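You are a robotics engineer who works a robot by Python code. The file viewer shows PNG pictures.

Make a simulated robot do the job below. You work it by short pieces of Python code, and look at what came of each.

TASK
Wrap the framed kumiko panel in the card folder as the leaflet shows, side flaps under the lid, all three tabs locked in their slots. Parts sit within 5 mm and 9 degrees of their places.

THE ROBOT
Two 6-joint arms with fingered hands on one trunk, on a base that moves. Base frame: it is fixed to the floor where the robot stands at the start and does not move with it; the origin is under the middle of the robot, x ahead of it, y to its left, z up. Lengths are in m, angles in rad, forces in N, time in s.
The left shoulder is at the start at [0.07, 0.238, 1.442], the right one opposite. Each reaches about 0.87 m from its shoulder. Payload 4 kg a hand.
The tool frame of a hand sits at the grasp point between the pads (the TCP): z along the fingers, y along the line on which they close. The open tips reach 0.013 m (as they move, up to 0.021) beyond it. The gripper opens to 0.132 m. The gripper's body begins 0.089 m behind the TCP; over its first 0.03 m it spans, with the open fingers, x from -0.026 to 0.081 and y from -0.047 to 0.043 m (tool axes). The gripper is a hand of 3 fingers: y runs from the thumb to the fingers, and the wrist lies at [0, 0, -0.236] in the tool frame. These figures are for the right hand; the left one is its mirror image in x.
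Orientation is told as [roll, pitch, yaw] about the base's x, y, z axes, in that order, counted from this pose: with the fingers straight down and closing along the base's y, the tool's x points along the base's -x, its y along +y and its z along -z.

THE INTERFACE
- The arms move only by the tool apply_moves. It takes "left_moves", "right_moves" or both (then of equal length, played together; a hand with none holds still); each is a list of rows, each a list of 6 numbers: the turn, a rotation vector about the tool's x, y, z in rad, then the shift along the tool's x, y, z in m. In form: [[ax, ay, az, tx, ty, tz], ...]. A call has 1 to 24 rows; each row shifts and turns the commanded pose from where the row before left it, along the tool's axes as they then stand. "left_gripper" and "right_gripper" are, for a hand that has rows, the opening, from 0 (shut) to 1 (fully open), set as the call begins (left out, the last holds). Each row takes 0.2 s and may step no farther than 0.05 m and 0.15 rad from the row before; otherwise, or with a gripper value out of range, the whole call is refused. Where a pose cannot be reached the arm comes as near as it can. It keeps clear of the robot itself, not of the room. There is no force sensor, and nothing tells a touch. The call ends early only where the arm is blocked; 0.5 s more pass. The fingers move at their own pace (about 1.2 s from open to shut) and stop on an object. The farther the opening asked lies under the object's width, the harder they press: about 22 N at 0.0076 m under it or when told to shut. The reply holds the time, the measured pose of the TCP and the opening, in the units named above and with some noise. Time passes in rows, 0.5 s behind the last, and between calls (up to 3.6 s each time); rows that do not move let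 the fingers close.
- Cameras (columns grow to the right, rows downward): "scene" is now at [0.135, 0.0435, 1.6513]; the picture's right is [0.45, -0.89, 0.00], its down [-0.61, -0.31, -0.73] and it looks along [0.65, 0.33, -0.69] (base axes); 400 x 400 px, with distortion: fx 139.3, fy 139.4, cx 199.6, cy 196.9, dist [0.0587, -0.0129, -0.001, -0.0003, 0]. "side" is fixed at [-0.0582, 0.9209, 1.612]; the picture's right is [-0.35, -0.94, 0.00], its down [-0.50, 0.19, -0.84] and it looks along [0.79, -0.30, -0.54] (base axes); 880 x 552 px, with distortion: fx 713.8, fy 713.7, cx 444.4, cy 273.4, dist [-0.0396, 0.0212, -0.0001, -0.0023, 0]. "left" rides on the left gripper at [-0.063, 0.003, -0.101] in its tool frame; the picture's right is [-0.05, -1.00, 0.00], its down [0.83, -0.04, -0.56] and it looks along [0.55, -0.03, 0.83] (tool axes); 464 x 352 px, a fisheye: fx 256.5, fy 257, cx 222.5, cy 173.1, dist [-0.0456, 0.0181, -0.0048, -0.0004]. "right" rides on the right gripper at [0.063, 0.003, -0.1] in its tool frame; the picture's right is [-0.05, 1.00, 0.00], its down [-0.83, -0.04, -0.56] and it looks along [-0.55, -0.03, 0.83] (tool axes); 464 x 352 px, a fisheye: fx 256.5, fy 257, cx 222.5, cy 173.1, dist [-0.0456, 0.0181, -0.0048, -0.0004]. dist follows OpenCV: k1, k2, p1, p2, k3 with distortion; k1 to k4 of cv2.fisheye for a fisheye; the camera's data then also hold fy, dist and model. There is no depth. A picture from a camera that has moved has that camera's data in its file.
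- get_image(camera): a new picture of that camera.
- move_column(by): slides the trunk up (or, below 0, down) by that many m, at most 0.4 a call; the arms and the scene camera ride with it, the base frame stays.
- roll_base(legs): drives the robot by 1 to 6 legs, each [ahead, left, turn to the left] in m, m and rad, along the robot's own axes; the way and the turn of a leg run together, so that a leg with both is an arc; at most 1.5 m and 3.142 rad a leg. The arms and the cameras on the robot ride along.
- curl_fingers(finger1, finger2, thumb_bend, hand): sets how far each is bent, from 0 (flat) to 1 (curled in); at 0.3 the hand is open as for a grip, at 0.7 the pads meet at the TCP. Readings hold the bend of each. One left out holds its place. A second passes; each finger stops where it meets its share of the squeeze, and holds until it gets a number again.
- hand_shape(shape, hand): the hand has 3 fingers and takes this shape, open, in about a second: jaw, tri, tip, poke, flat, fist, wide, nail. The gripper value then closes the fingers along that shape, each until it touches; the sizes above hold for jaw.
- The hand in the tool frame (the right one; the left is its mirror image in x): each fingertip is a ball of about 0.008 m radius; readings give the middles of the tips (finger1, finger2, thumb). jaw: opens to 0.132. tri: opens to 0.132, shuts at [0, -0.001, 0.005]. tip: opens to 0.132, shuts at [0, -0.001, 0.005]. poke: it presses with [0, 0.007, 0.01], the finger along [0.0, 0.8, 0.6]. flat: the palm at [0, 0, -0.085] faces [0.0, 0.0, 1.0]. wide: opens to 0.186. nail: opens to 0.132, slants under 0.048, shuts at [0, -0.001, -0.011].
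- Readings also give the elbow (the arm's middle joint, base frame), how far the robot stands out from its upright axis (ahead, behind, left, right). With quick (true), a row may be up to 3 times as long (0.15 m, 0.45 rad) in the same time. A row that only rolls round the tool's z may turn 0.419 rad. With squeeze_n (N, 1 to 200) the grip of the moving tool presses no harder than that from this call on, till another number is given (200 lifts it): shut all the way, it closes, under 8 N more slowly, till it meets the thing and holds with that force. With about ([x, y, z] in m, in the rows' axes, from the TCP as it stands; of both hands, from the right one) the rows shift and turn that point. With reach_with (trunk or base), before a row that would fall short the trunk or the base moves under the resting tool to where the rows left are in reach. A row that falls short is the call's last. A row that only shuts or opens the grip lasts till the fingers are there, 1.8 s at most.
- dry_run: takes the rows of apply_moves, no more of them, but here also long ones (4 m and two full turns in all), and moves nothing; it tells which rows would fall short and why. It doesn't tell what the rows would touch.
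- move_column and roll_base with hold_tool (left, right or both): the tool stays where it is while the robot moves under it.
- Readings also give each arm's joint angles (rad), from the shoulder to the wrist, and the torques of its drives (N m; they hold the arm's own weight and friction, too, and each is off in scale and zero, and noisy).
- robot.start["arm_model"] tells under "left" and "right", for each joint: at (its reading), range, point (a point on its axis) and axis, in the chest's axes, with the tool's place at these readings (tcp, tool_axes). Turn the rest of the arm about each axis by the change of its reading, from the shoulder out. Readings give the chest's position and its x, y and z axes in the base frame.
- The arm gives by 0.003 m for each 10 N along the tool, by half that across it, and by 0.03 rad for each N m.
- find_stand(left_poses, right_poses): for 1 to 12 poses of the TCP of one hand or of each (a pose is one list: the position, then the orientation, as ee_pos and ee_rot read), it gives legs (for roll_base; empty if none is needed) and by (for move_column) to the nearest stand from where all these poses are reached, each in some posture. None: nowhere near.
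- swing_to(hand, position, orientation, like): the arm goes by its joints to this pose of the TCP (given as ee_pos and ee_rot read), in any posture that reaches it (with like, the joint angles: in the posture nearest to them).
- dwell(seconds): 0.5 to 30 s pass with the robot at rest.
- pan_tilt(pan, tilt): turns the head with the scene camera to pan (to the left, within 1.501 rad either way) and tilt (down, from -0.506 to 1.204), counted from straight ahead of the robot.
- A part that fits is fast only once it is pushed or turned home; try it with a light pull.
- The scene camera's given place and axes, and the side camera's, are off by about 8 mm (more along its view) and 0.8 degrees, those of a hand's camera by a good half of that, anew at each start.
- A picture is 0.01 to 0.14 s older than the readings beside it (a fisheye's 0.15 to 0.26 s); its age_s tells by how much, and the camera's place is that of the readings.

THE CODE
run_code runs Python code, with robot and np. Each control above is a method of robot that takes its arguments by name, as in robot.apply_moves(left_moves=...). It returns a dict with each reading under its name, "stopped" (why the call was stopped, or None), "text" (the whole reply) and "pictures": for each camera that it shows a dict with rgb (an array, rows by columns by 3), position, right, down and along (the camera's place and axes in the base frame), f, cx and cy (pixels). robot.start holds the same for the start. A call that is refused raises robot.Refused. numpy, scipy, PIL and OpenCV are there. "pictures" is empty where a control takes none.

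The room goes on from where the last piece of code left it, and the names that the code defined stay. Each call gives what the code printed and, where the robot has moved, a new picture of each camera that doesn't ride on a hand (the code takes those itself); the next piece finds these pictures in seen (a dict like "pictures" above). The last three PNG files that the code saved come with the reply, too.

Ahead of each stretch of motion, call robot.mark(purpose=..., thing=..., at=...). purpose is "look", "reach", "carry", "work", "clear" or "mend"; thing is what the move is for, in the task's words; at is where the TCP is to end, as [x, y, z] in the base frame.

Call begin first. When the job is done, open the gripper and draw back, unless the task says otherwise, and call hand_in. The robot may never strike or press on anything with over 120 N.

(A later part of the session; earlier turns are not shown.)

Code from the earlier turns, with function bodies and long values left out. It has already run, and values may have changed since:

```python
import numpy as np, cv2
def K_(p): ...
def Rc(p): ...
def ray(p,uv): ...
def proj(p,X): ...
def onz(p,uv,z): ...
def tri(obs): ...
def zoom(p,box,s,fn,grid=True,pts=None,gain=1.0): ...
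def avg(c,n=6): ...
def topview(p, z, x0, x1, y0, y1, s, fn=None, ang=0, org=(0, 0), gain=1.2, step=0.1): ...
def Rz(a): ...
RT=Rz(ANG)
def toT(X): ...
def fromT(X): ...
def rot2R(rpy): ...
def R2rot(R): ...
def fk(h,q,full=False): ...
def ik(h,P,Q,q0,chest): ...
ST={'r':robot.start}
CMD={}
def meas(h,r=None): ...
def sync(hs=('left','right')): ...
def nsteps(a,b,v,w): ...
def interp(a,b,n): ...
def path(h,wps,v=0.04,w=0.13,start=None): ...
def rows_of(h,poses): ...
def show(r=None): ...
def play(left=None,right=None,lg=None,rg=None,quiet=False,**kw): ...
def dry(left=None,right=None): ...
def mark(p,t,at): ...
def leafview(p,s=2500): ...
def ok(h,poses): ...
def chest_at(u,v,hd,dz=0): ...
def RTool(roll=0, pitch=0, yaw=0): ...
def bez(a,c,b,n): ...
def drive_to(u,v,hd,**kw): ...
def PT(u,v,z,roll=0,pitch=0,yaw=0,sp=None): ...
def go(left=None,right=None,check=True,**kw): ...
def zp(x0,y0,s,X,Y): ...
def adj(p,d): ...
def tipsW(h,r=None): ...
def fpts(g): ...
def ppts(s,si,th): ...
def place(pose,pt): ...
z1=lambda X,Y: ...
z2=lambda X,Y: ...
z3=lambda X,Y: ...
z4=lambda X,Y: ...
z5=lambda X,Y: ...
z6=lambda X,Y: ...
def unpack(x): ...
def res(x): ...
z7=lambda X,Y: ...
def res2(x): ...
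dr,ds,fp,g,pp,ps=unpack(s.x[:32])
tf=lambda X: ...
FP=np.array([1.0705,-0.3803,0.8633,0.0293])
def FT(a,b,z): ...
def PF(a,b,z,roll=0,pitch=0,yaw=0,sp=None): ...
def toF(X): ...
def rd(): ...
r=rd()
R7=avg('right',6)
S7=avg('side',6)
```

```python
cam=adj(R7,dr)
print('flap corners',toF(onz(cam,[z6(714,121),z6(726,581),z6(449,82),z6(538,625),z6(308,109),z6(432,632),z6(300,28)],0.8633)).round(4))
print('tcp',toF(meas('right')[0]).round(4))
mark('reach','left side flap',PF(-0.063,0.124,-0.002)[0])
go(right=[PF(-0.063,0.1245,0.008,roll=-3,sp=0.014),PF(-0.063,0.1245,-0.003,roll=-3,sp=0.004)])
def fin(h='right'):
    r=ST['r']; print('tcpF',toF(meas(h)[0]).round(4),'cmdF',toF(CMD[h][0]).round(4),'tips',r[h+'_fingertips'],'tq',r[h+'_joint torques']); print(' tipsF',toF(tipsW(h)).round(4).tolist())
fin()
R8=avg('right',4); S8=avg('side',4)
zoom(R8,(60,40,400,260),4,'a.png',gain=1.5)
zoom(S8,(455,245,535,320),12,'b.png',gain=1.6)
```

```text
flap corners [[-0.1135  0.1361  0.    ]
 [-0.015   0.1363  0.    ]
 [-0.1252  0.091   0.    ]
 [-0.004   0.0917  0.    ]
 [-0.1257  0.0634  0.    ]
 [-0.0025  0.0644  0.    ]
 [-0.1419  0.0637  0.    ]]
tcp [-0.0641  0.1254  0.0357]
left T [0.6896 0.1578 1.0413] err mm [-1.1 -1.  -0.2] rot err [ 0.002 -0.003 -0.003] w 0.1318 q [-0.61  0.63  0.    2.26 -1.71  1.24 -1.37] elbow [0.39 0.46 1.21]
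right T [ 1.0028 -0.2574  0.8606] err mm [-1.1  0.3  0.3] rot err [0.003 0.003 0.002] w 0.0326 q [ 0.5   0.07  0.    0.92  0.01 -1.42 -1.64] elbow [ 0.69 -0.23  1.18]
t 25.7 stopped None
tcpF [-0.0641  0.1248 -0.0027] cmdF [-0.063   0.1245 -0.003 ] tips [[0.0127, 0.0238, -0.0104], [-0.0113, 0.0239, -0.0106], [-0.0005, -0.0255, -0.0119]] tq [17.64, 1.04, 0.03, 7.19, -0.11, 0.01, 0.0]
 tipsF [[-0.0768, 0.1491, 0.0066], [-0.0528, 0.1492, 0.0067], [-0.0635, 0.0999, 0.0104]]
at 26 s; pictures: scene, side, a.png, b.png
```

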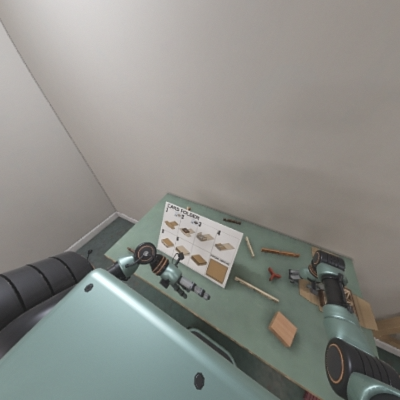

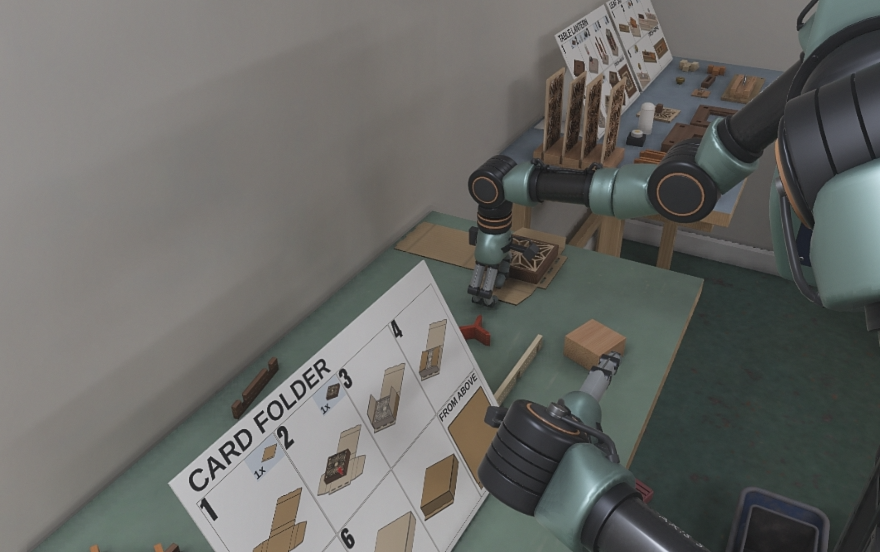

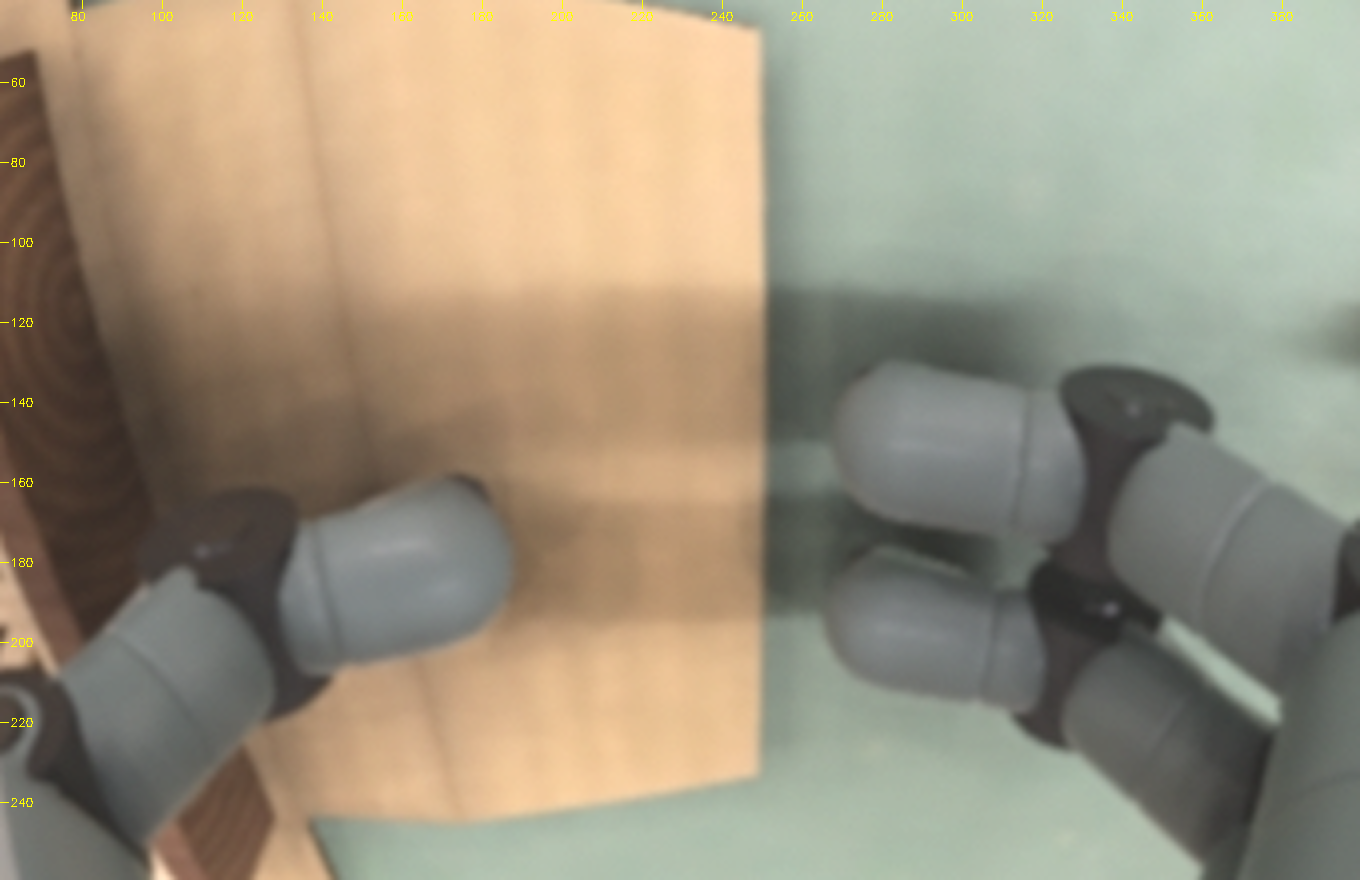

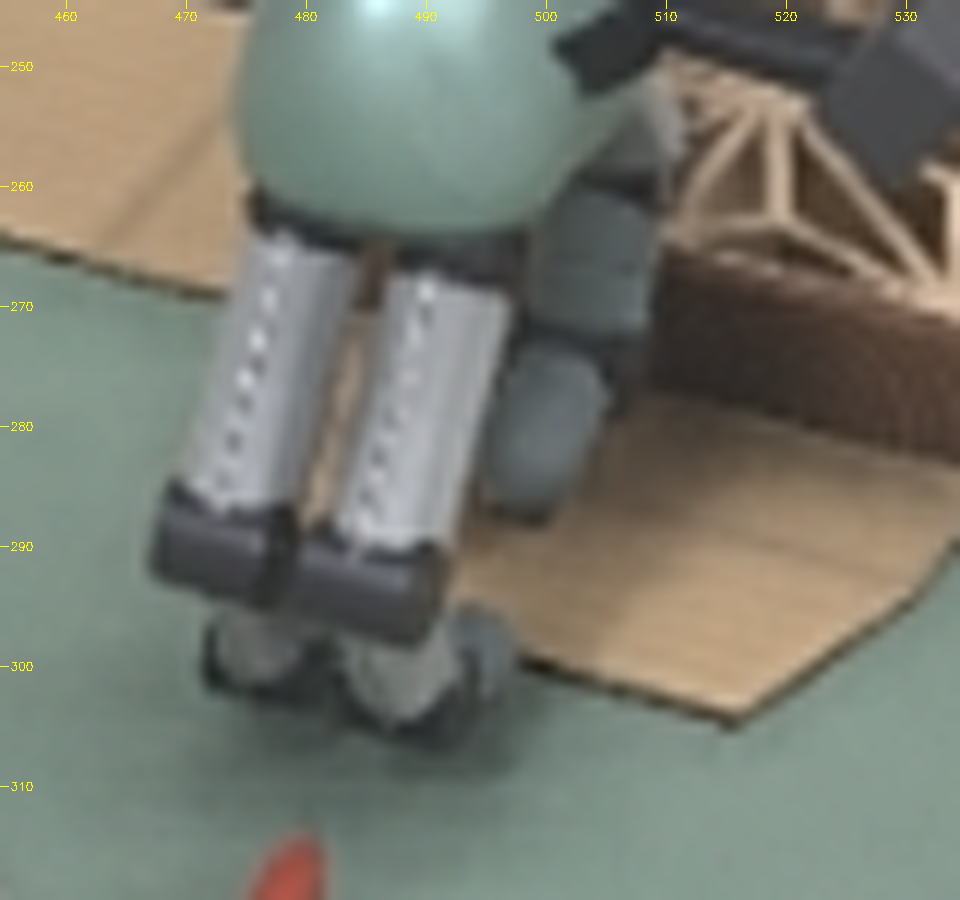

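```python
go(right=[PF(-0.063,0.120,-0.0055,roll=-3,sp=0.003)])
fin()
R8=avg('right',4)
zoom(R8,(60,40,400,260),4,'a.png',gain=1.5)
```

```text
left T [0.6894 0.1579 1.0413] err mm [-1.3 -0.9 -0.2] rot err [ 0.002 -0.003 -0.003] w 0.1318 q [-0.61  0.63  0.    2.26 -1.71  1.24 -1.37] elbow [0.39 0.46 1.21]
right T [ 1.003  -0.2612  0.858 ] err mm [-1.   1.   0.2] rot err [0.001 0.001 0.003] w 0.0326 q [ 0.5   0.08  0.    0.9   0.02 -1.4  -1.64] elbow [ 0.7  -0.23  1.18]
t 26.6 stopped None
tcpF [-0.064   0.1211 -0.0053] cmdF [-0.063   0.12   -0.0055] tips [[0.0127, 0.0238, -0.0104], [-0.0113, 0.0239, -0.0106], [0.0004, -0.0249, -0.012]] tq [17.31, 2.1, 0.09, 5.96, -0.18, -0.2, -0.01]
 tipsF [[-0.0767, 0.1453, 0.0039], [-0.0527, 0.1455, 0.0041], [-0.0643, 0.0968, 0.008]]
at 27 s; pictures: scene, side, a.png
```

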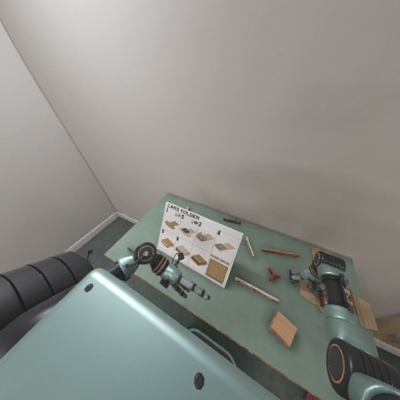

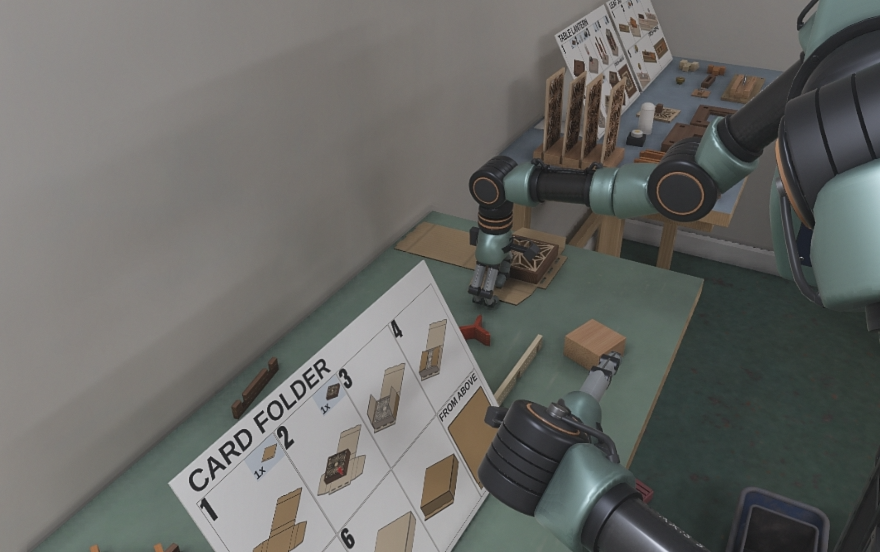

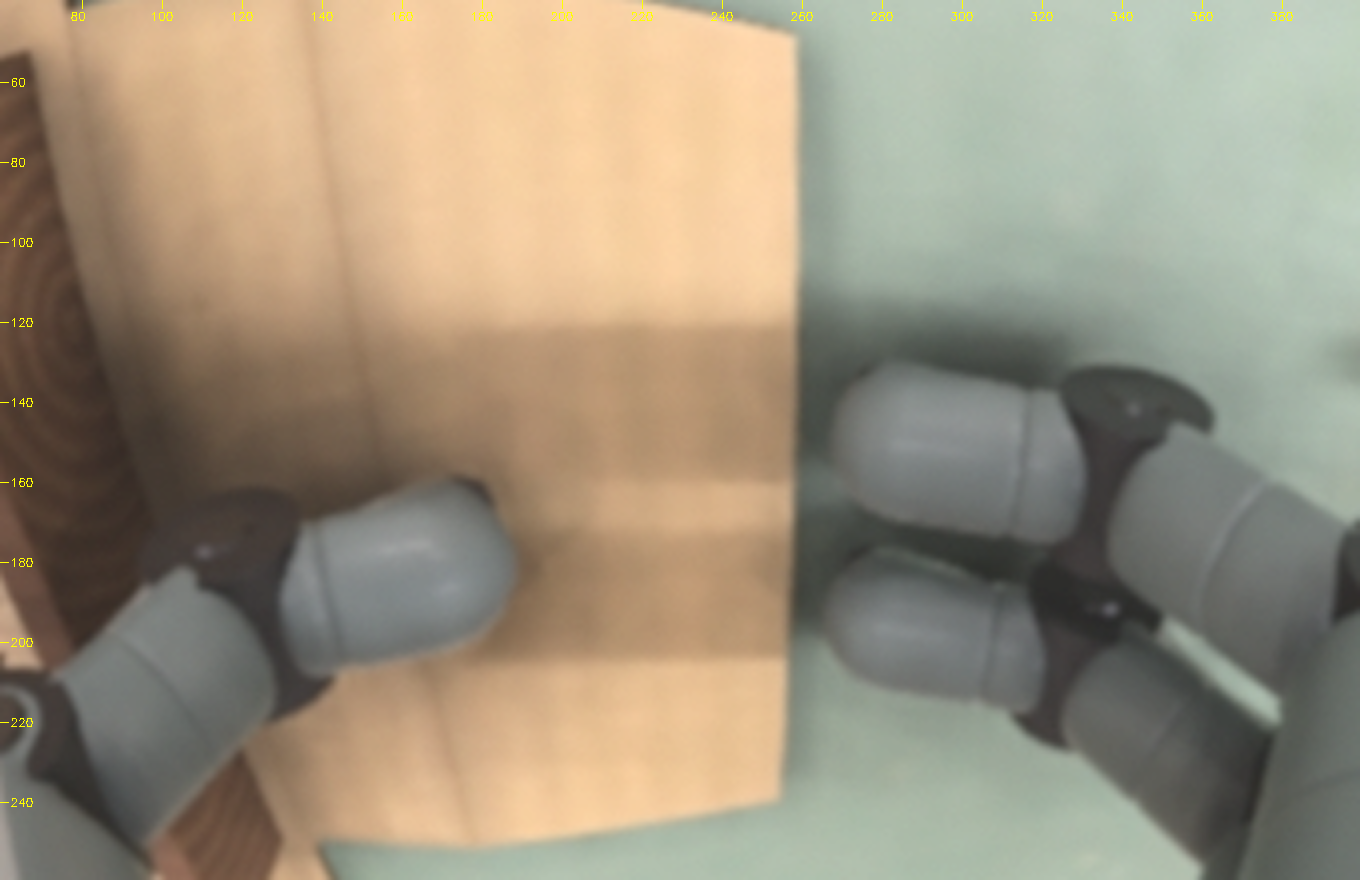

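```python
mark('work','left side flap',PF(-0.063,0.119,-0.0065)[0])
go(right=[PF(-0.063,0.119,-0.0065,roll=-3)],quiet=True); fin()
play(right=[CMD['right']]*2,rg=0.14,squeeze_n=5); fin()
R9=avg('right',3); S9=avg('side',4)
zoom(R9,(60,20,400,260),4,'a.png',gain=1.5)
zoom(S9,(455,235,575,320),10,'b.png',gain=1.6)
```

```text
tcpF [-0.0637  0.1206 -0.0053] cmdF [-0.063   0.119  -0.0065] tips [[0.0127, 0.0238, -0.0104], [-0.0113, 0.0239, -0.0106], [0.0004, -0.0249, -0.012]] tq [17.76, 2.7, 0.09, 5.81, -0.15, 0.06, -0.04]
 tipsF [[-0.0765, 0.1448, 0.0039], [-0.0525, 0.145, 0.004], [-0.064, 0.0963, 0.008]]
left T [0.6892 0.1603 1.041 ] err mm [-1.5  1.6 -0.5] rot err [-0.    -0.004 -0.001] w 0.1318 q [-0.61  0.63  0.    2.26 -1.71  1.24 -1.37] elbow [0.39 0.46 1.21]
right T [ 1.0033 -0.2611  0.858 ] err mm [-0.8  2.1  1.2] rot err [0.001 0.003 0.003] w 0.0211 q [ 0.51  0.08  0.    0.9   0.02 -1.4  -1.65] elbow [ 0.69 -0.23  1.18]
t 28.3 stopped None
tcpF [-0.0637  0.1211 -0.0053] cmdF [-0.063   0.119  -0.0065] tips [[0.0109, 0.0171, -0.0106], [-0.0112, 0.0168, -0.0105], [-0.0003, -0.0193, -0.013]] tq [16.98, 2.41, 0.07, 6.67, -0.3, -0.04, -0.01]
 tipsF [[-0.0746, 0.1387, 0.0044], [-0.0525, 0.1384, 0.0043], [-0.0633, 0.1025, 0.0087]]
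at 28 s; pictures: scene, side, a.png, b.png
```

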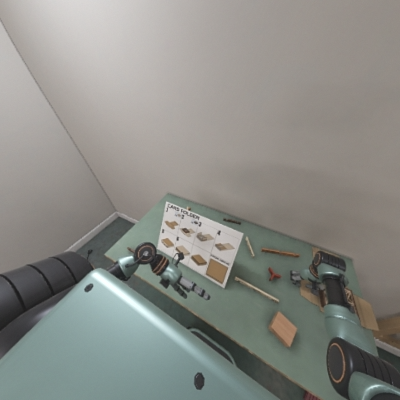

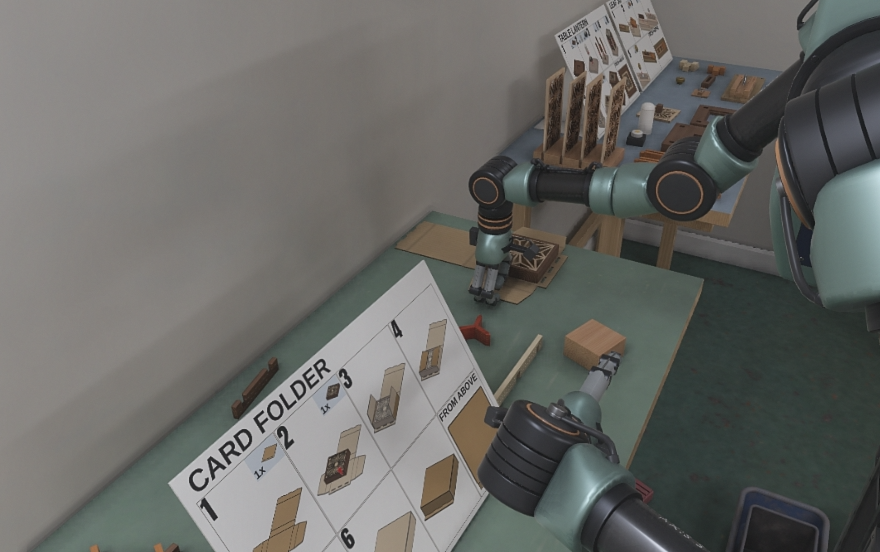

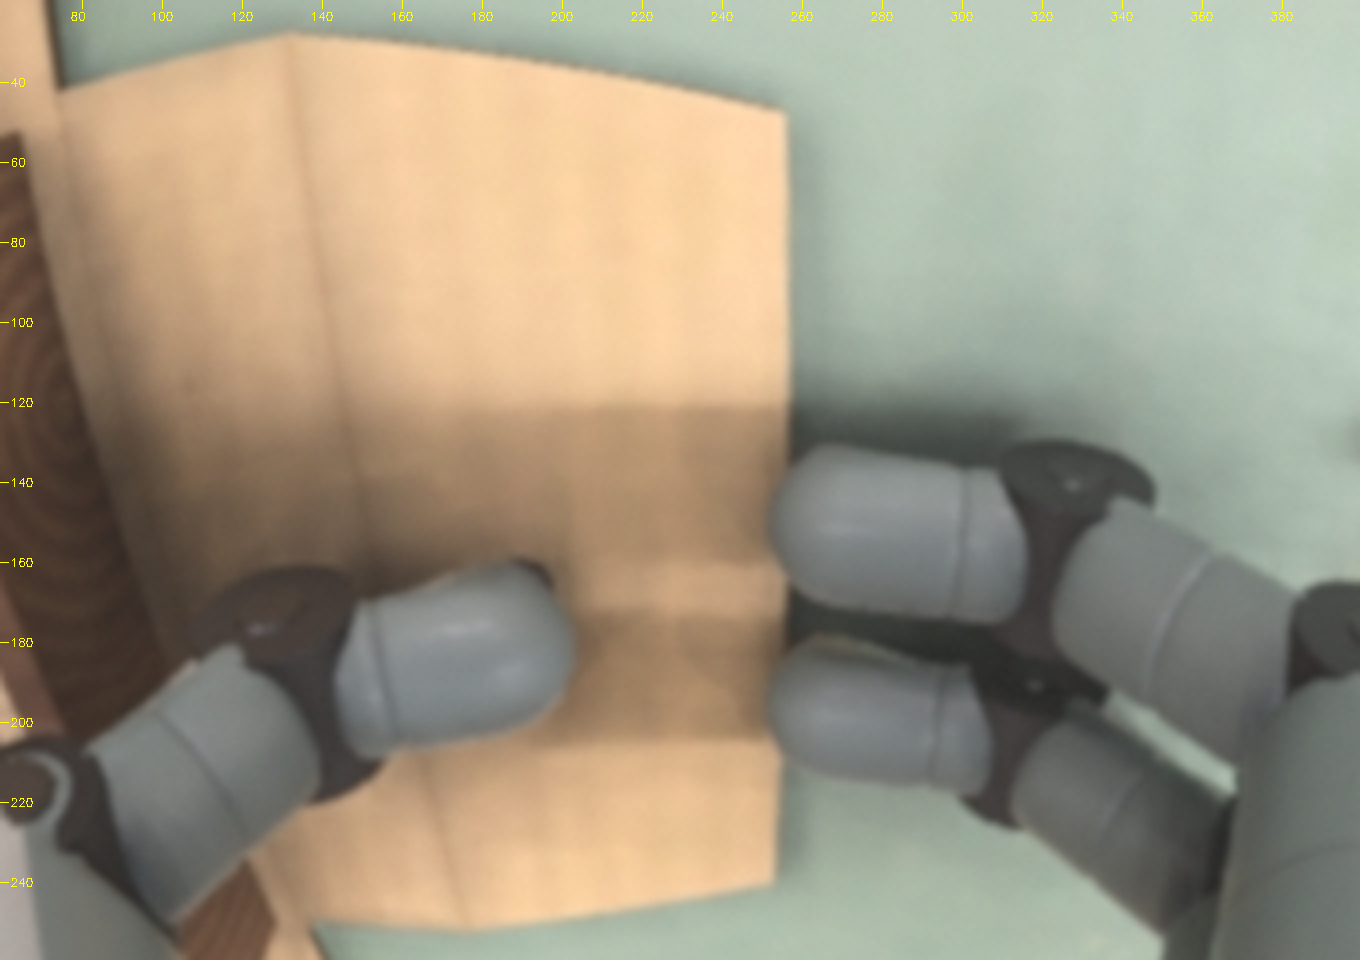

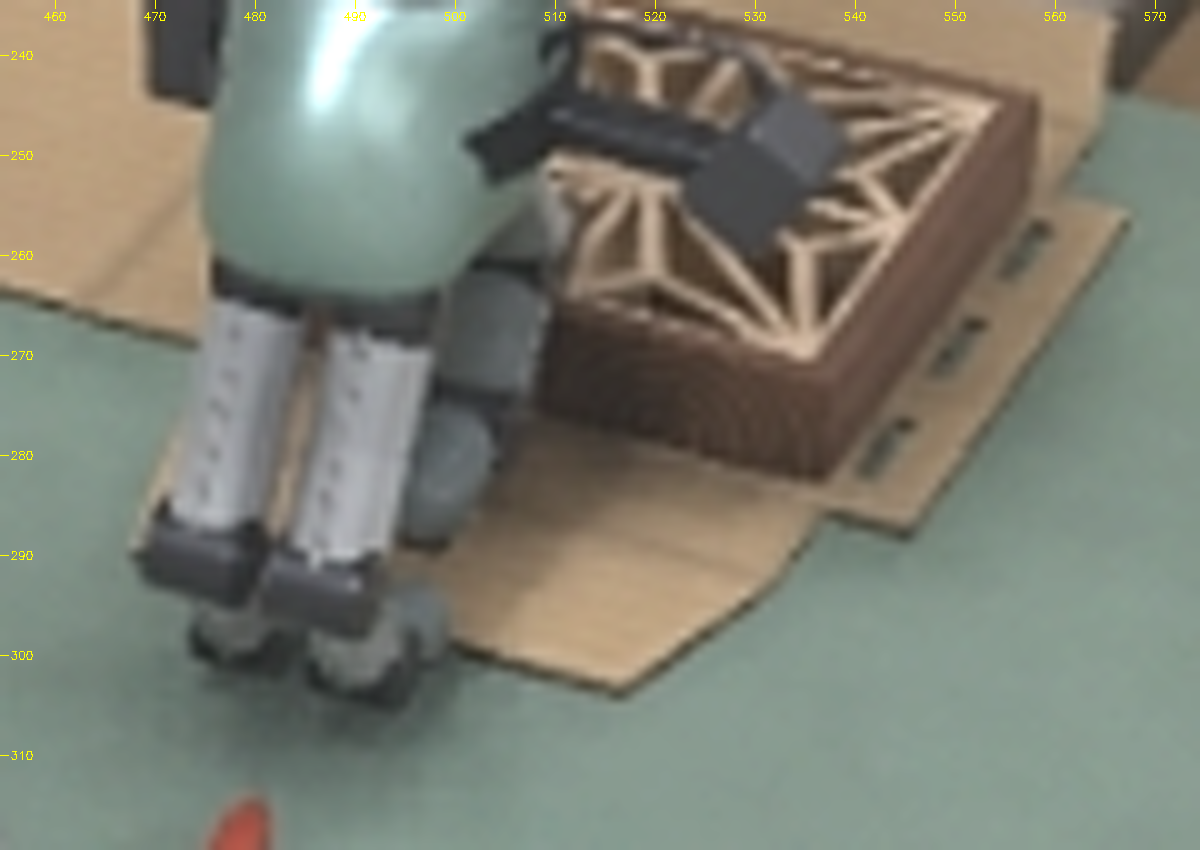

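```python
go(right=[PF(-0.063,0.119,-0.006,roll=-7),PF(-0.063,0.1155,-0.006,roll=-7,sp=0.002)]); fin()
R9=avg('right',3); S9=avg('side',4)
zoom(R9,(60,20,400,260),4,'a.png',gain=1.5)
zoom(S9,(455,235,575,320),10,'b.png',gain=1.6)
```

```text
left T [0.6887 0.16   1.0411] err mm [-2.   1.2 -0.4] rot err [ 0.002 -0.003  0.   ] w 0.1318 q [-0.61  0.63  0.    2.26 -1.71  1.24 -1.37] elbow [0.39 0.46 1.21]
right T [ 1.0028 -0.266   0.8593] err mm [-1.3  0.7  2. ] rot err [-0.001  0.002  0.001] w 0.0188 q [ 0.5   0.05  0.    0.9  -0.08 -1.4  -1.62] elbow [ 0.69 -0.23  1.18]
t 29.5 stopped None
tcpF [-0.0643  0.1162 -0.004 ] cmdF [-0.063   0.1155 -0.006 ] tips [[0.0109, 0.0171, -0.0106], [-0.0119, 0.018, -0.0107], [-0.0004, -0.0185, -0.0122]] tq [17.08, 1.01, 0.04, 6.48, 0.06, 0.12, -0.04]
 tipsF [[-0.0752, 0.1345, 0.0044], [-0.0524, 0.1354, 0.0044], [-0.0639, 0.0994, 0.0104]]
at 30 s; pictures: scene, side, a.png, b.png
```

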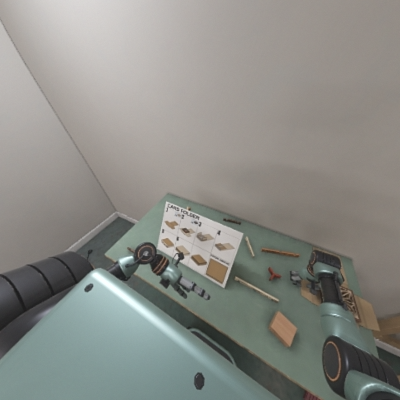

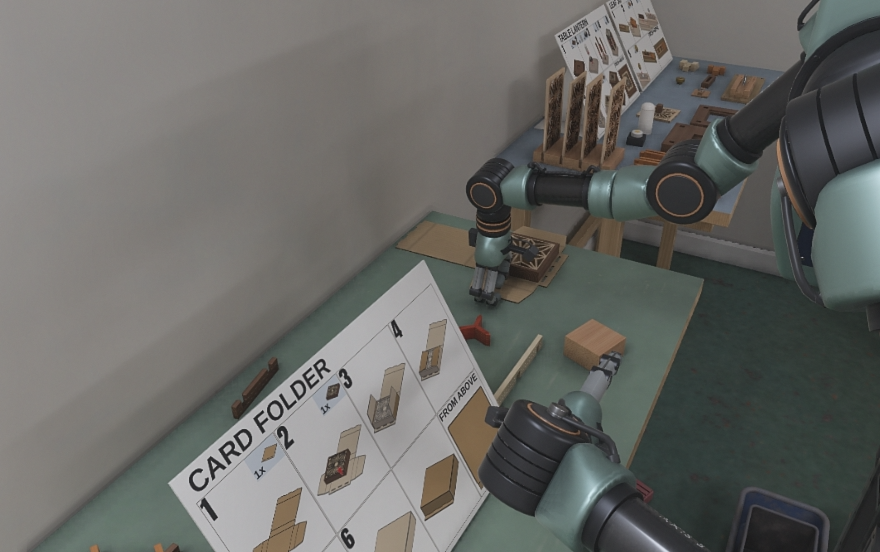

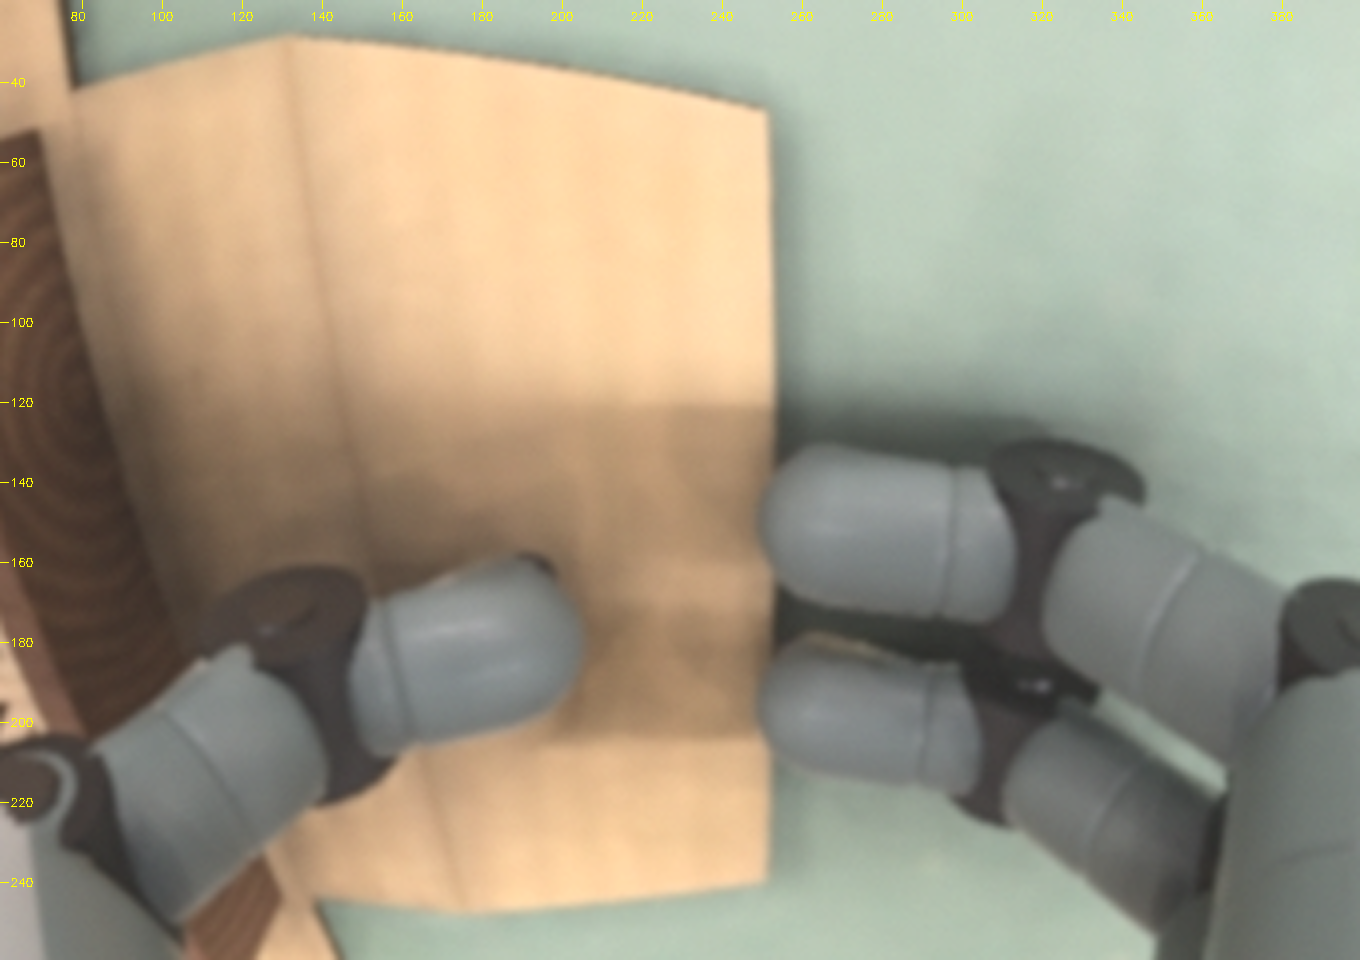

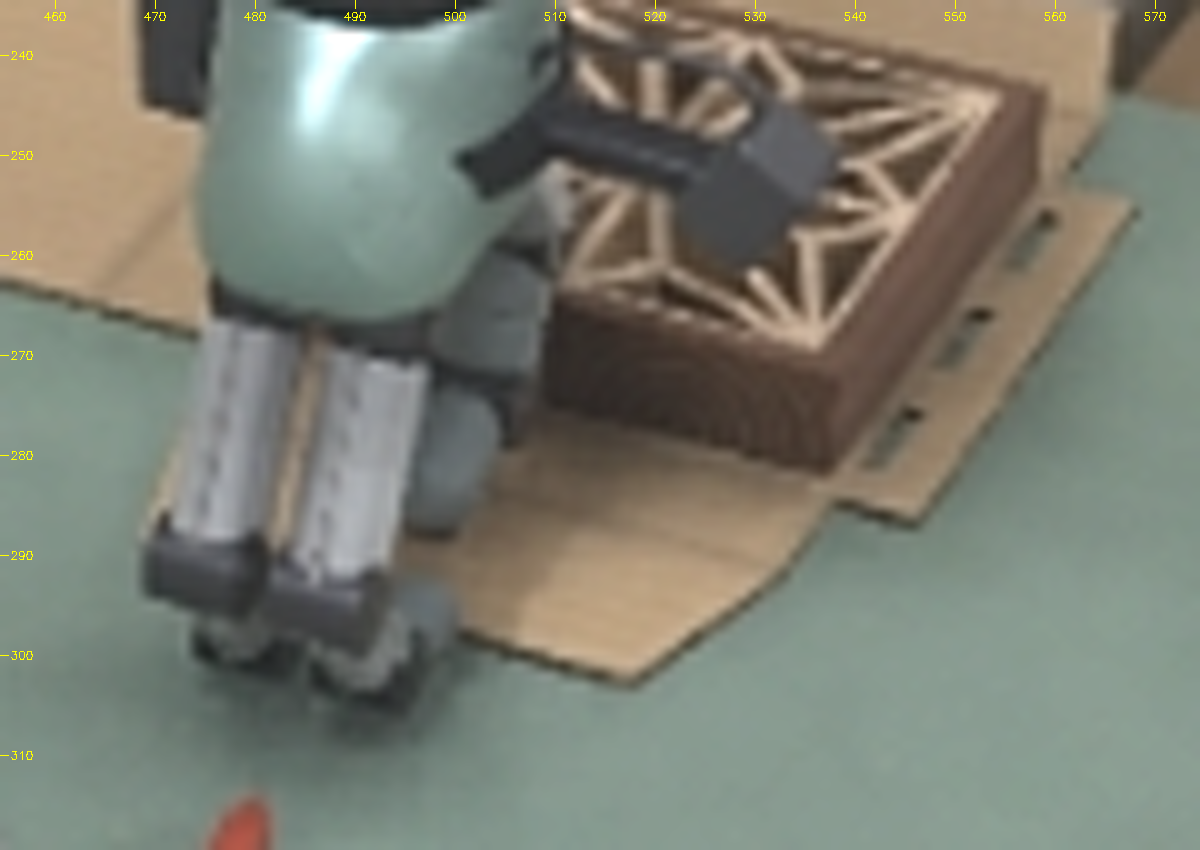

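```python
go(right=[PF(-0.063,0.1135,-0.003,roll=-7,sp=0.002),PF(-0.063,0.1095,0.005,roll=-7,sp=0.003)]); fin()
R9=avg('right',3); S9=avg('side',4)
zoom(R9,(60,20,400,260),4,'a.png',gain=1.5)
zoom(S9,(455,235,575,320),10,'b.png',gain=1.6)
```

```text
left T [0.689  0.1599 1.0411] err mm [-1.7  1.1 -0.4] rot err [ 0.002 -0.003  0.   ] w 0.1318 q [-0.61  0.63  0.    2.26 -1.71  1.24 -1.37] elbow [0.39 0.46 1.21]
right T [ 1.0023 -0.2725  0.8688] err mm [-2.1  0.2  0.5] rot err [-0.001 -0.     0.001] w 0.0194 q [ 0.49  0.07  0.    0.96 -0.06 -1.44 -1.63] elbow [ 0.69 -0.23  1.17]
t 30.9 stopped None
tcpF [-0.0651  0.1097  0.0055] cmdF [-0.063   0.1095  0.005 ] tips [[0.0118, 0.0174, -0.0096], [-0.012, 0.0167, -0.0109], [0.0001, -0.0196, -0.0115]] tq [17.72, 1.85, -0.06, 7.08, -0.08, -0.14, -0.02]
 tipsF [[-0.0769, 0.1282, 0.0129], [-0.0531, 0.1277, 0.0143], [-0.0651, 0.0917, 0.0193]]
at 31 s; pictures: scene, side, a.png, b.png
```

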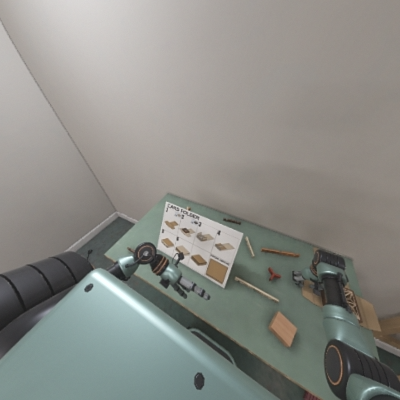

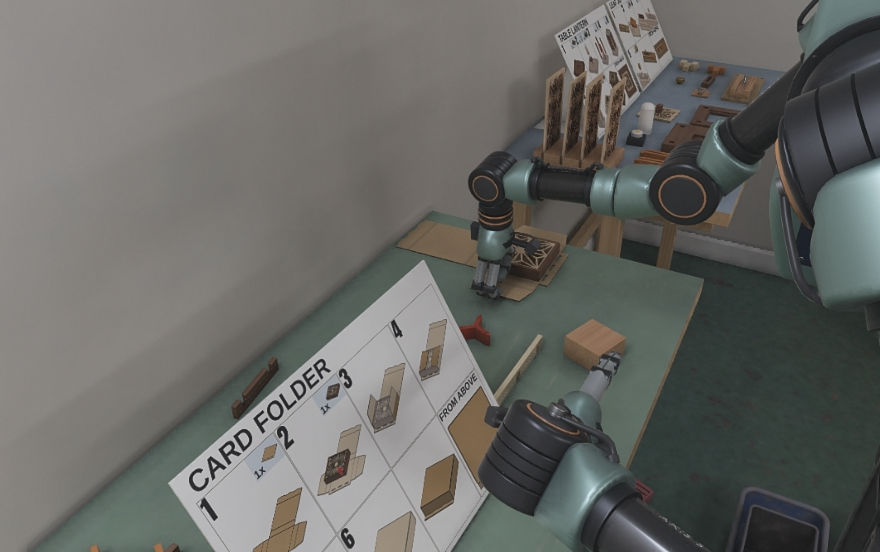

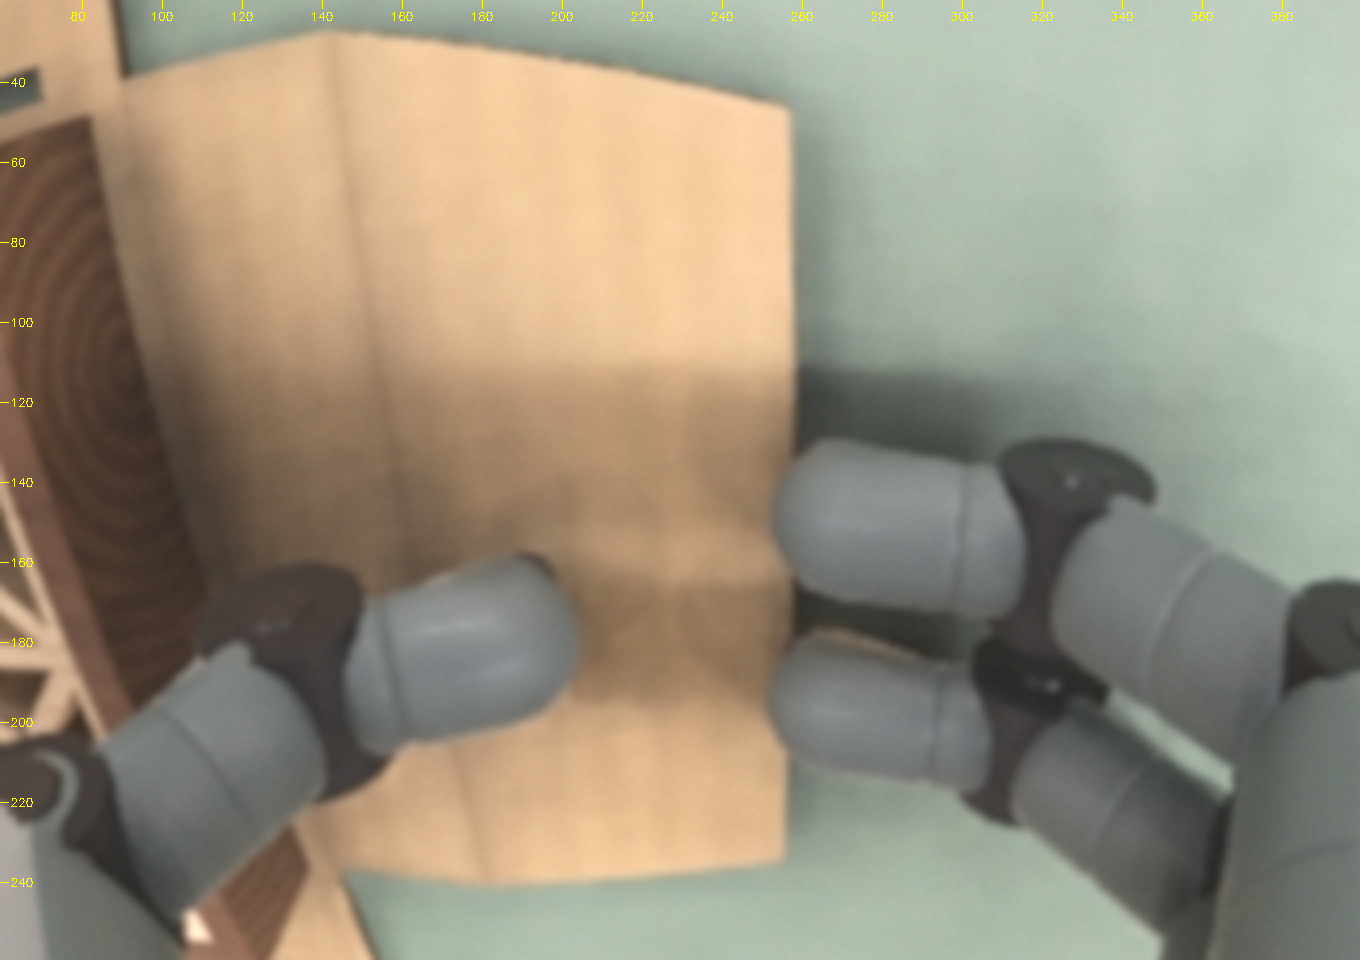

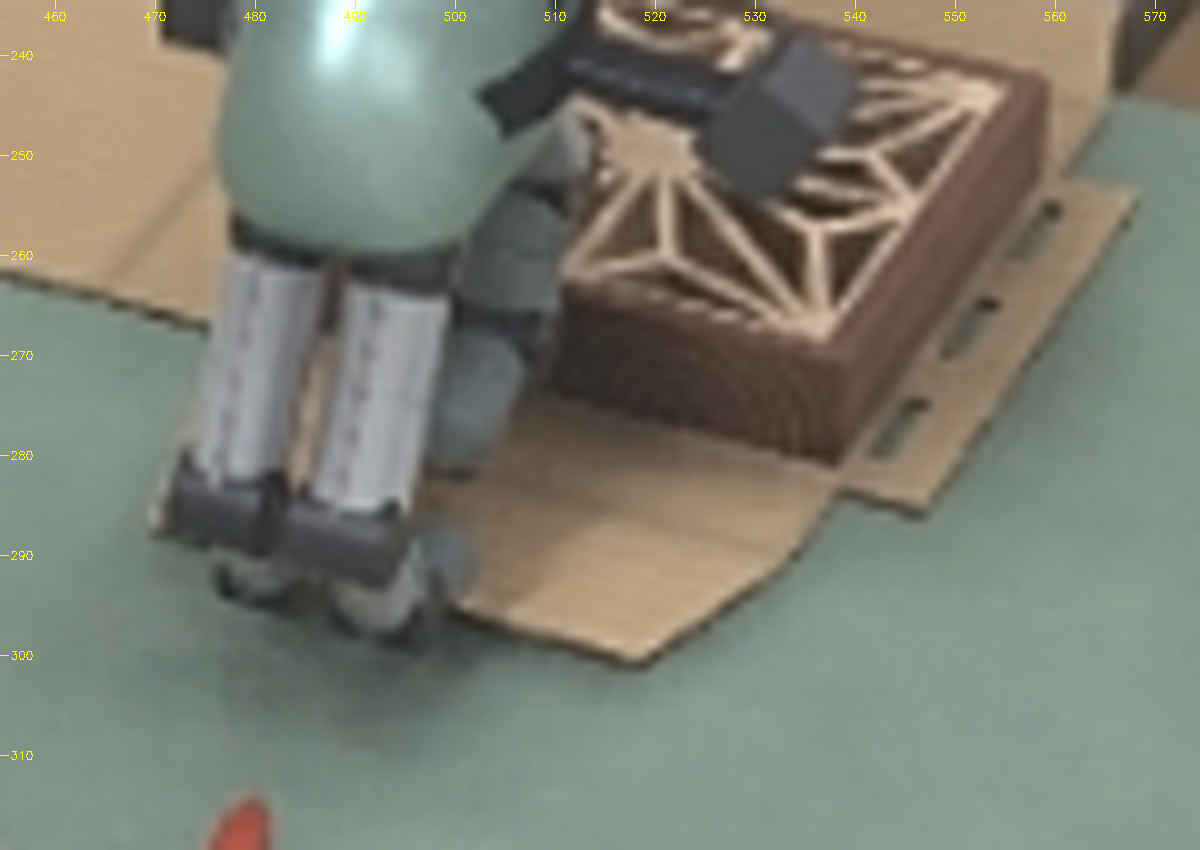

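```python
S9=avg('side',8); R9=avg('right',6)
zoom(S9,(460,255,560,310),13,'a.png',gain=1.6); zoom(S7,(460,255,560,310),13,'b.png',gain=1.6)
zoom(R9,(0,0,300,260),4,'c.png',gain=1.3)
```

```text
at 31 s; pictures: a.png, b.png, c.png
```

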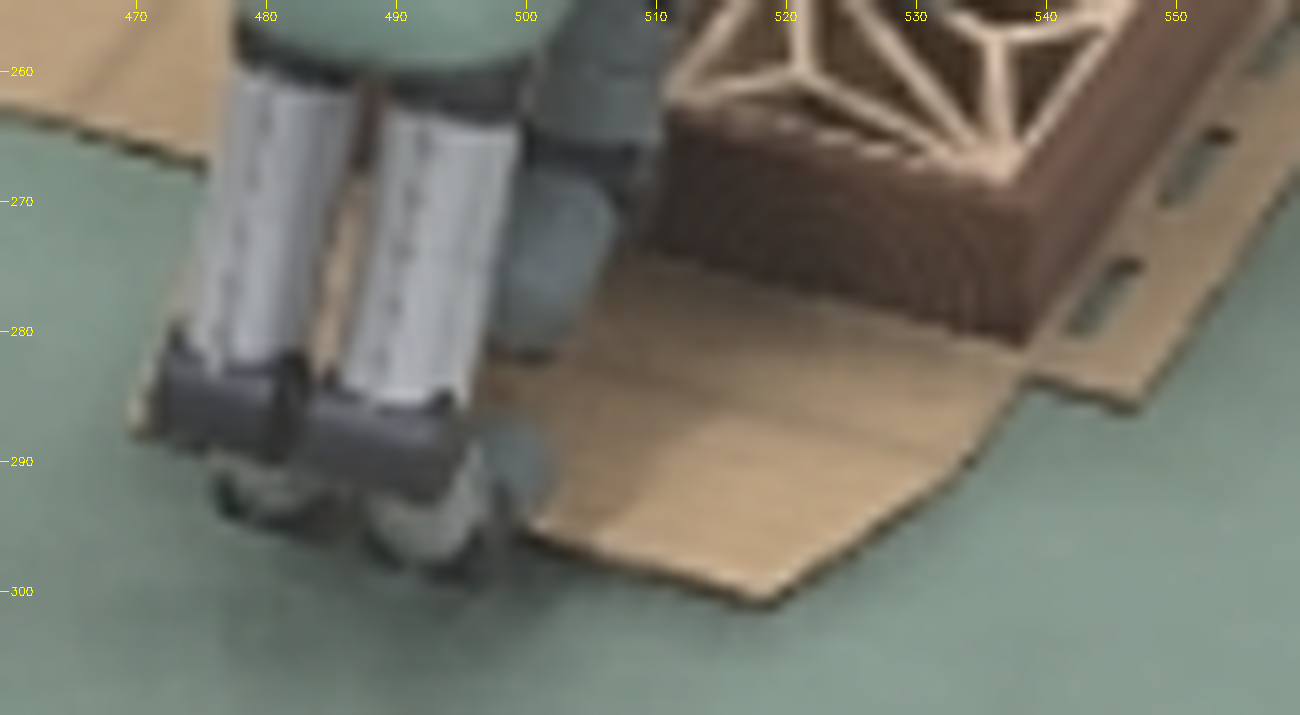

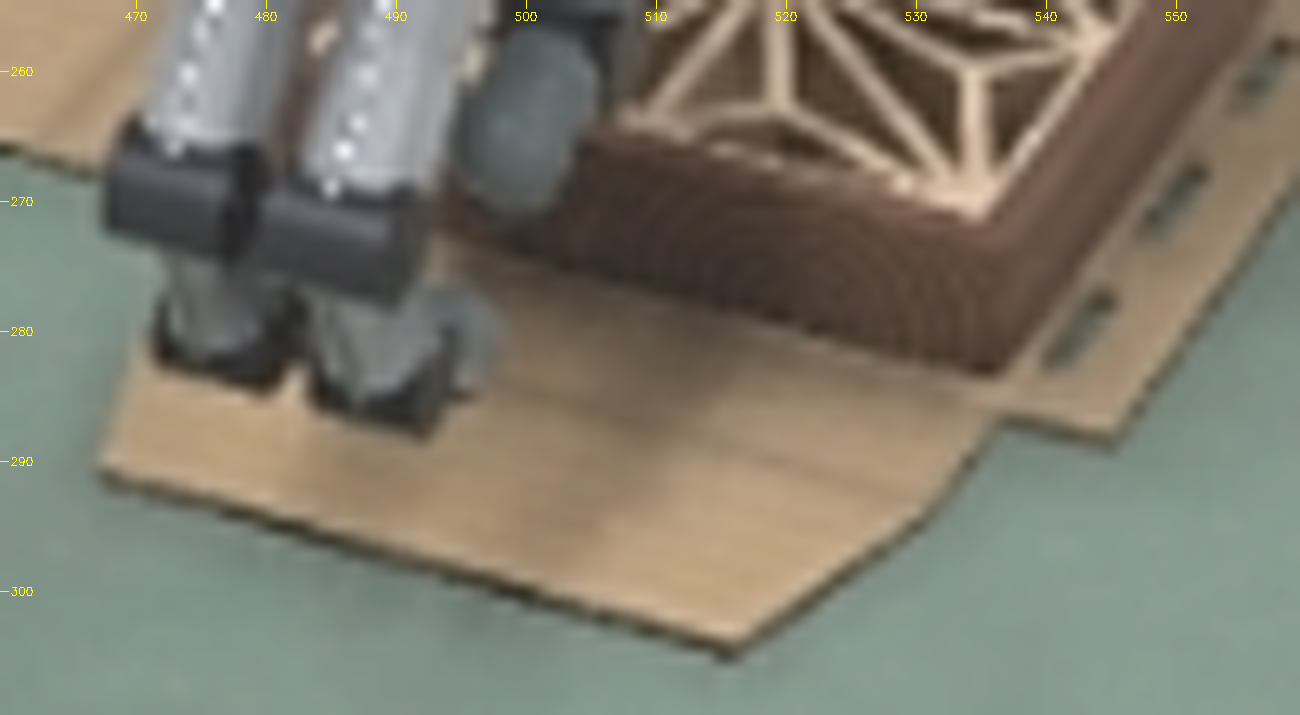

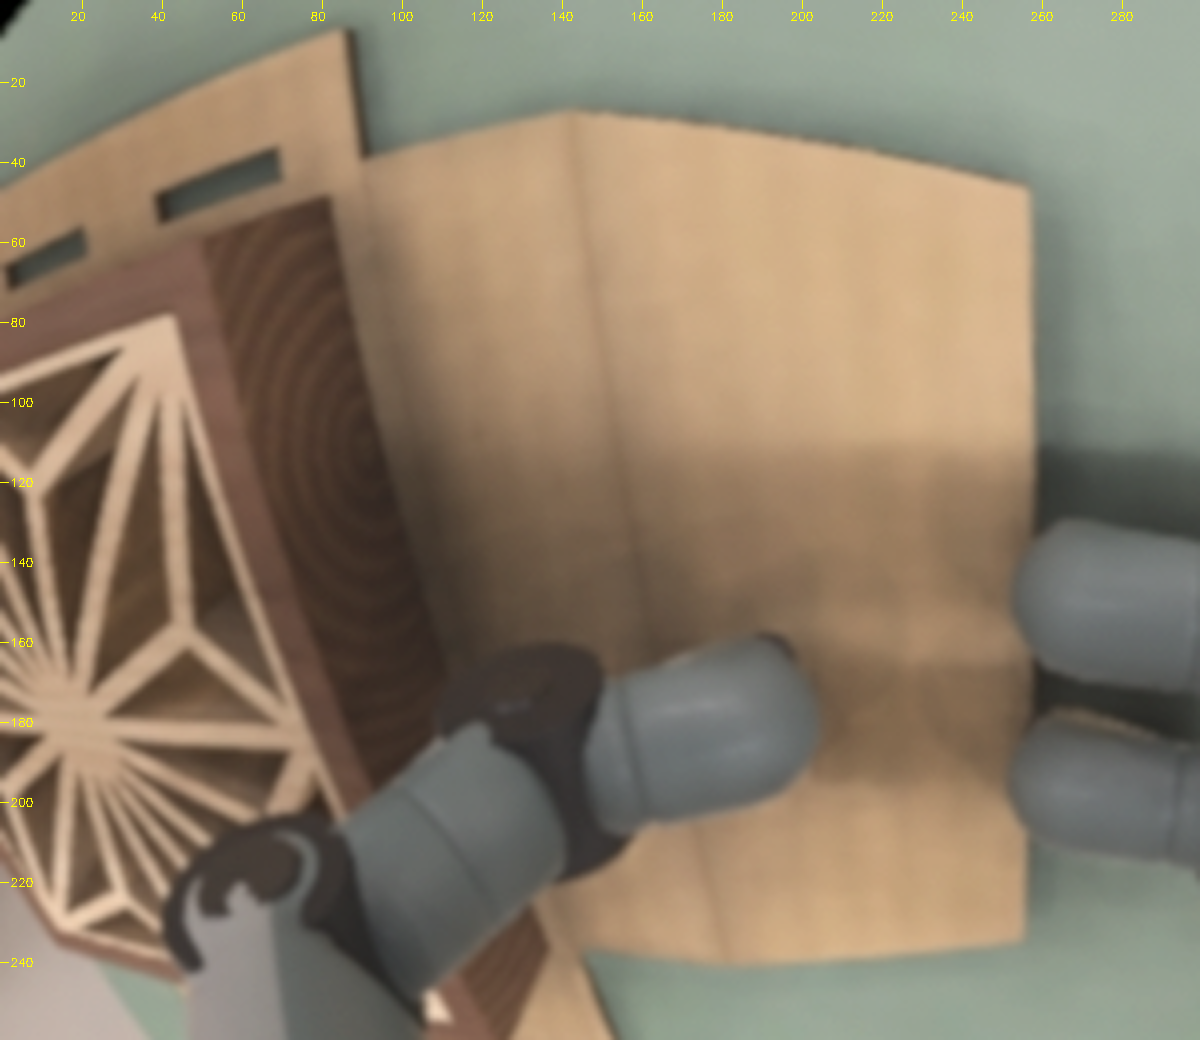

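```python
def bylen(cam,a,b,L):
    d=ray(cam,[a,b]); d=d/(-d[:,2:3]); h=L/np.linalg.norm(d[0]-d[1]); return toF(cam['position']+d*h)
cam=adj(R9,dr); z8=lambda X,Y:zp(0,0,4,X,Y)
print('edge',bylen(cam,z8(1029,189),z8(1025,940),0.0985).round(4))
print('crease',bylen(cam,z8(570,110),z8(733,967),0.1212).round(4))
print('root',bylen(cam,z8(364,159),z8(584,948),0.1232).round(4))
sc=adj(S9,ds); z9=lambda X,Y:zp(460,255,13,X,Y)
for n,a,b in [('flap',z8(1029,189),z9(766,598)),('crease',z8(570,110),z9(958,468)),('root',z8(364,159),z9(1028,374)),('lip',z8(346,29),z9(1137,401))]:
    X,e=tri([(cam,a),(sc,b)]); print(n,toF(X).round(4),e)
sc=adj(S7,ds); cam=adj(R7,dr)
for n,a,b in [('flap',z6(714,121),z9(733,648)),('crease',z6(449,82),z9(921,517)),('root',z6(308,109),z9(1003,414)),('lip',z6(300,28),z9(1112,438))]:
    X,e=tri([(cam,a),(sc,b)]); print(n,toF(X).round(4),e)
```

```text
edge [[-0.1146  0.1248  0.0057]
 [-0.0161  0.1259  0.0057]]
crease [[-0.1264  0.0801  0.0048]
 [-0.0052  0.0814  0.0048]]
root [[-0.1262  0.0522  0.0022]
 [-0.0031  0.0545  0.0022]]
flap [-0.1137  0.125   0.0022] [array([0.4, 1.3]), array([0.3, 0.1])]
crease [-0.1252  0.0788  0.    ] [array([1.9, 2.4]), array([ 0.8, -0.1])]
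root [-0.1253  0.052   0.0005] [array([1.9, 1.4]), array([ 0.6, -0.2])]
lip [-0.1419  0.0522  0.0011] [array([2., 1.]), array([ 0.5, -0.3])]
flap [-0.1132  0.1362  0.0007] [array([0.2, 0.6]), array([0.2, 0. ])]
crease [-0.1242  0.0911 -0.0014] [array([1. , 1.6]), array([ 0.6, -0. ])]
root [-0.1253  0.0637  0.    ] [array([0.5, 0.6]), array([ 0.3, -0.1])]
lip [-0.1417  0.0643  0.0012] [array([0.1, 0.1]), array([ 0., -0.])]
at 31 s; pictures: none, as the robot has not moved
```

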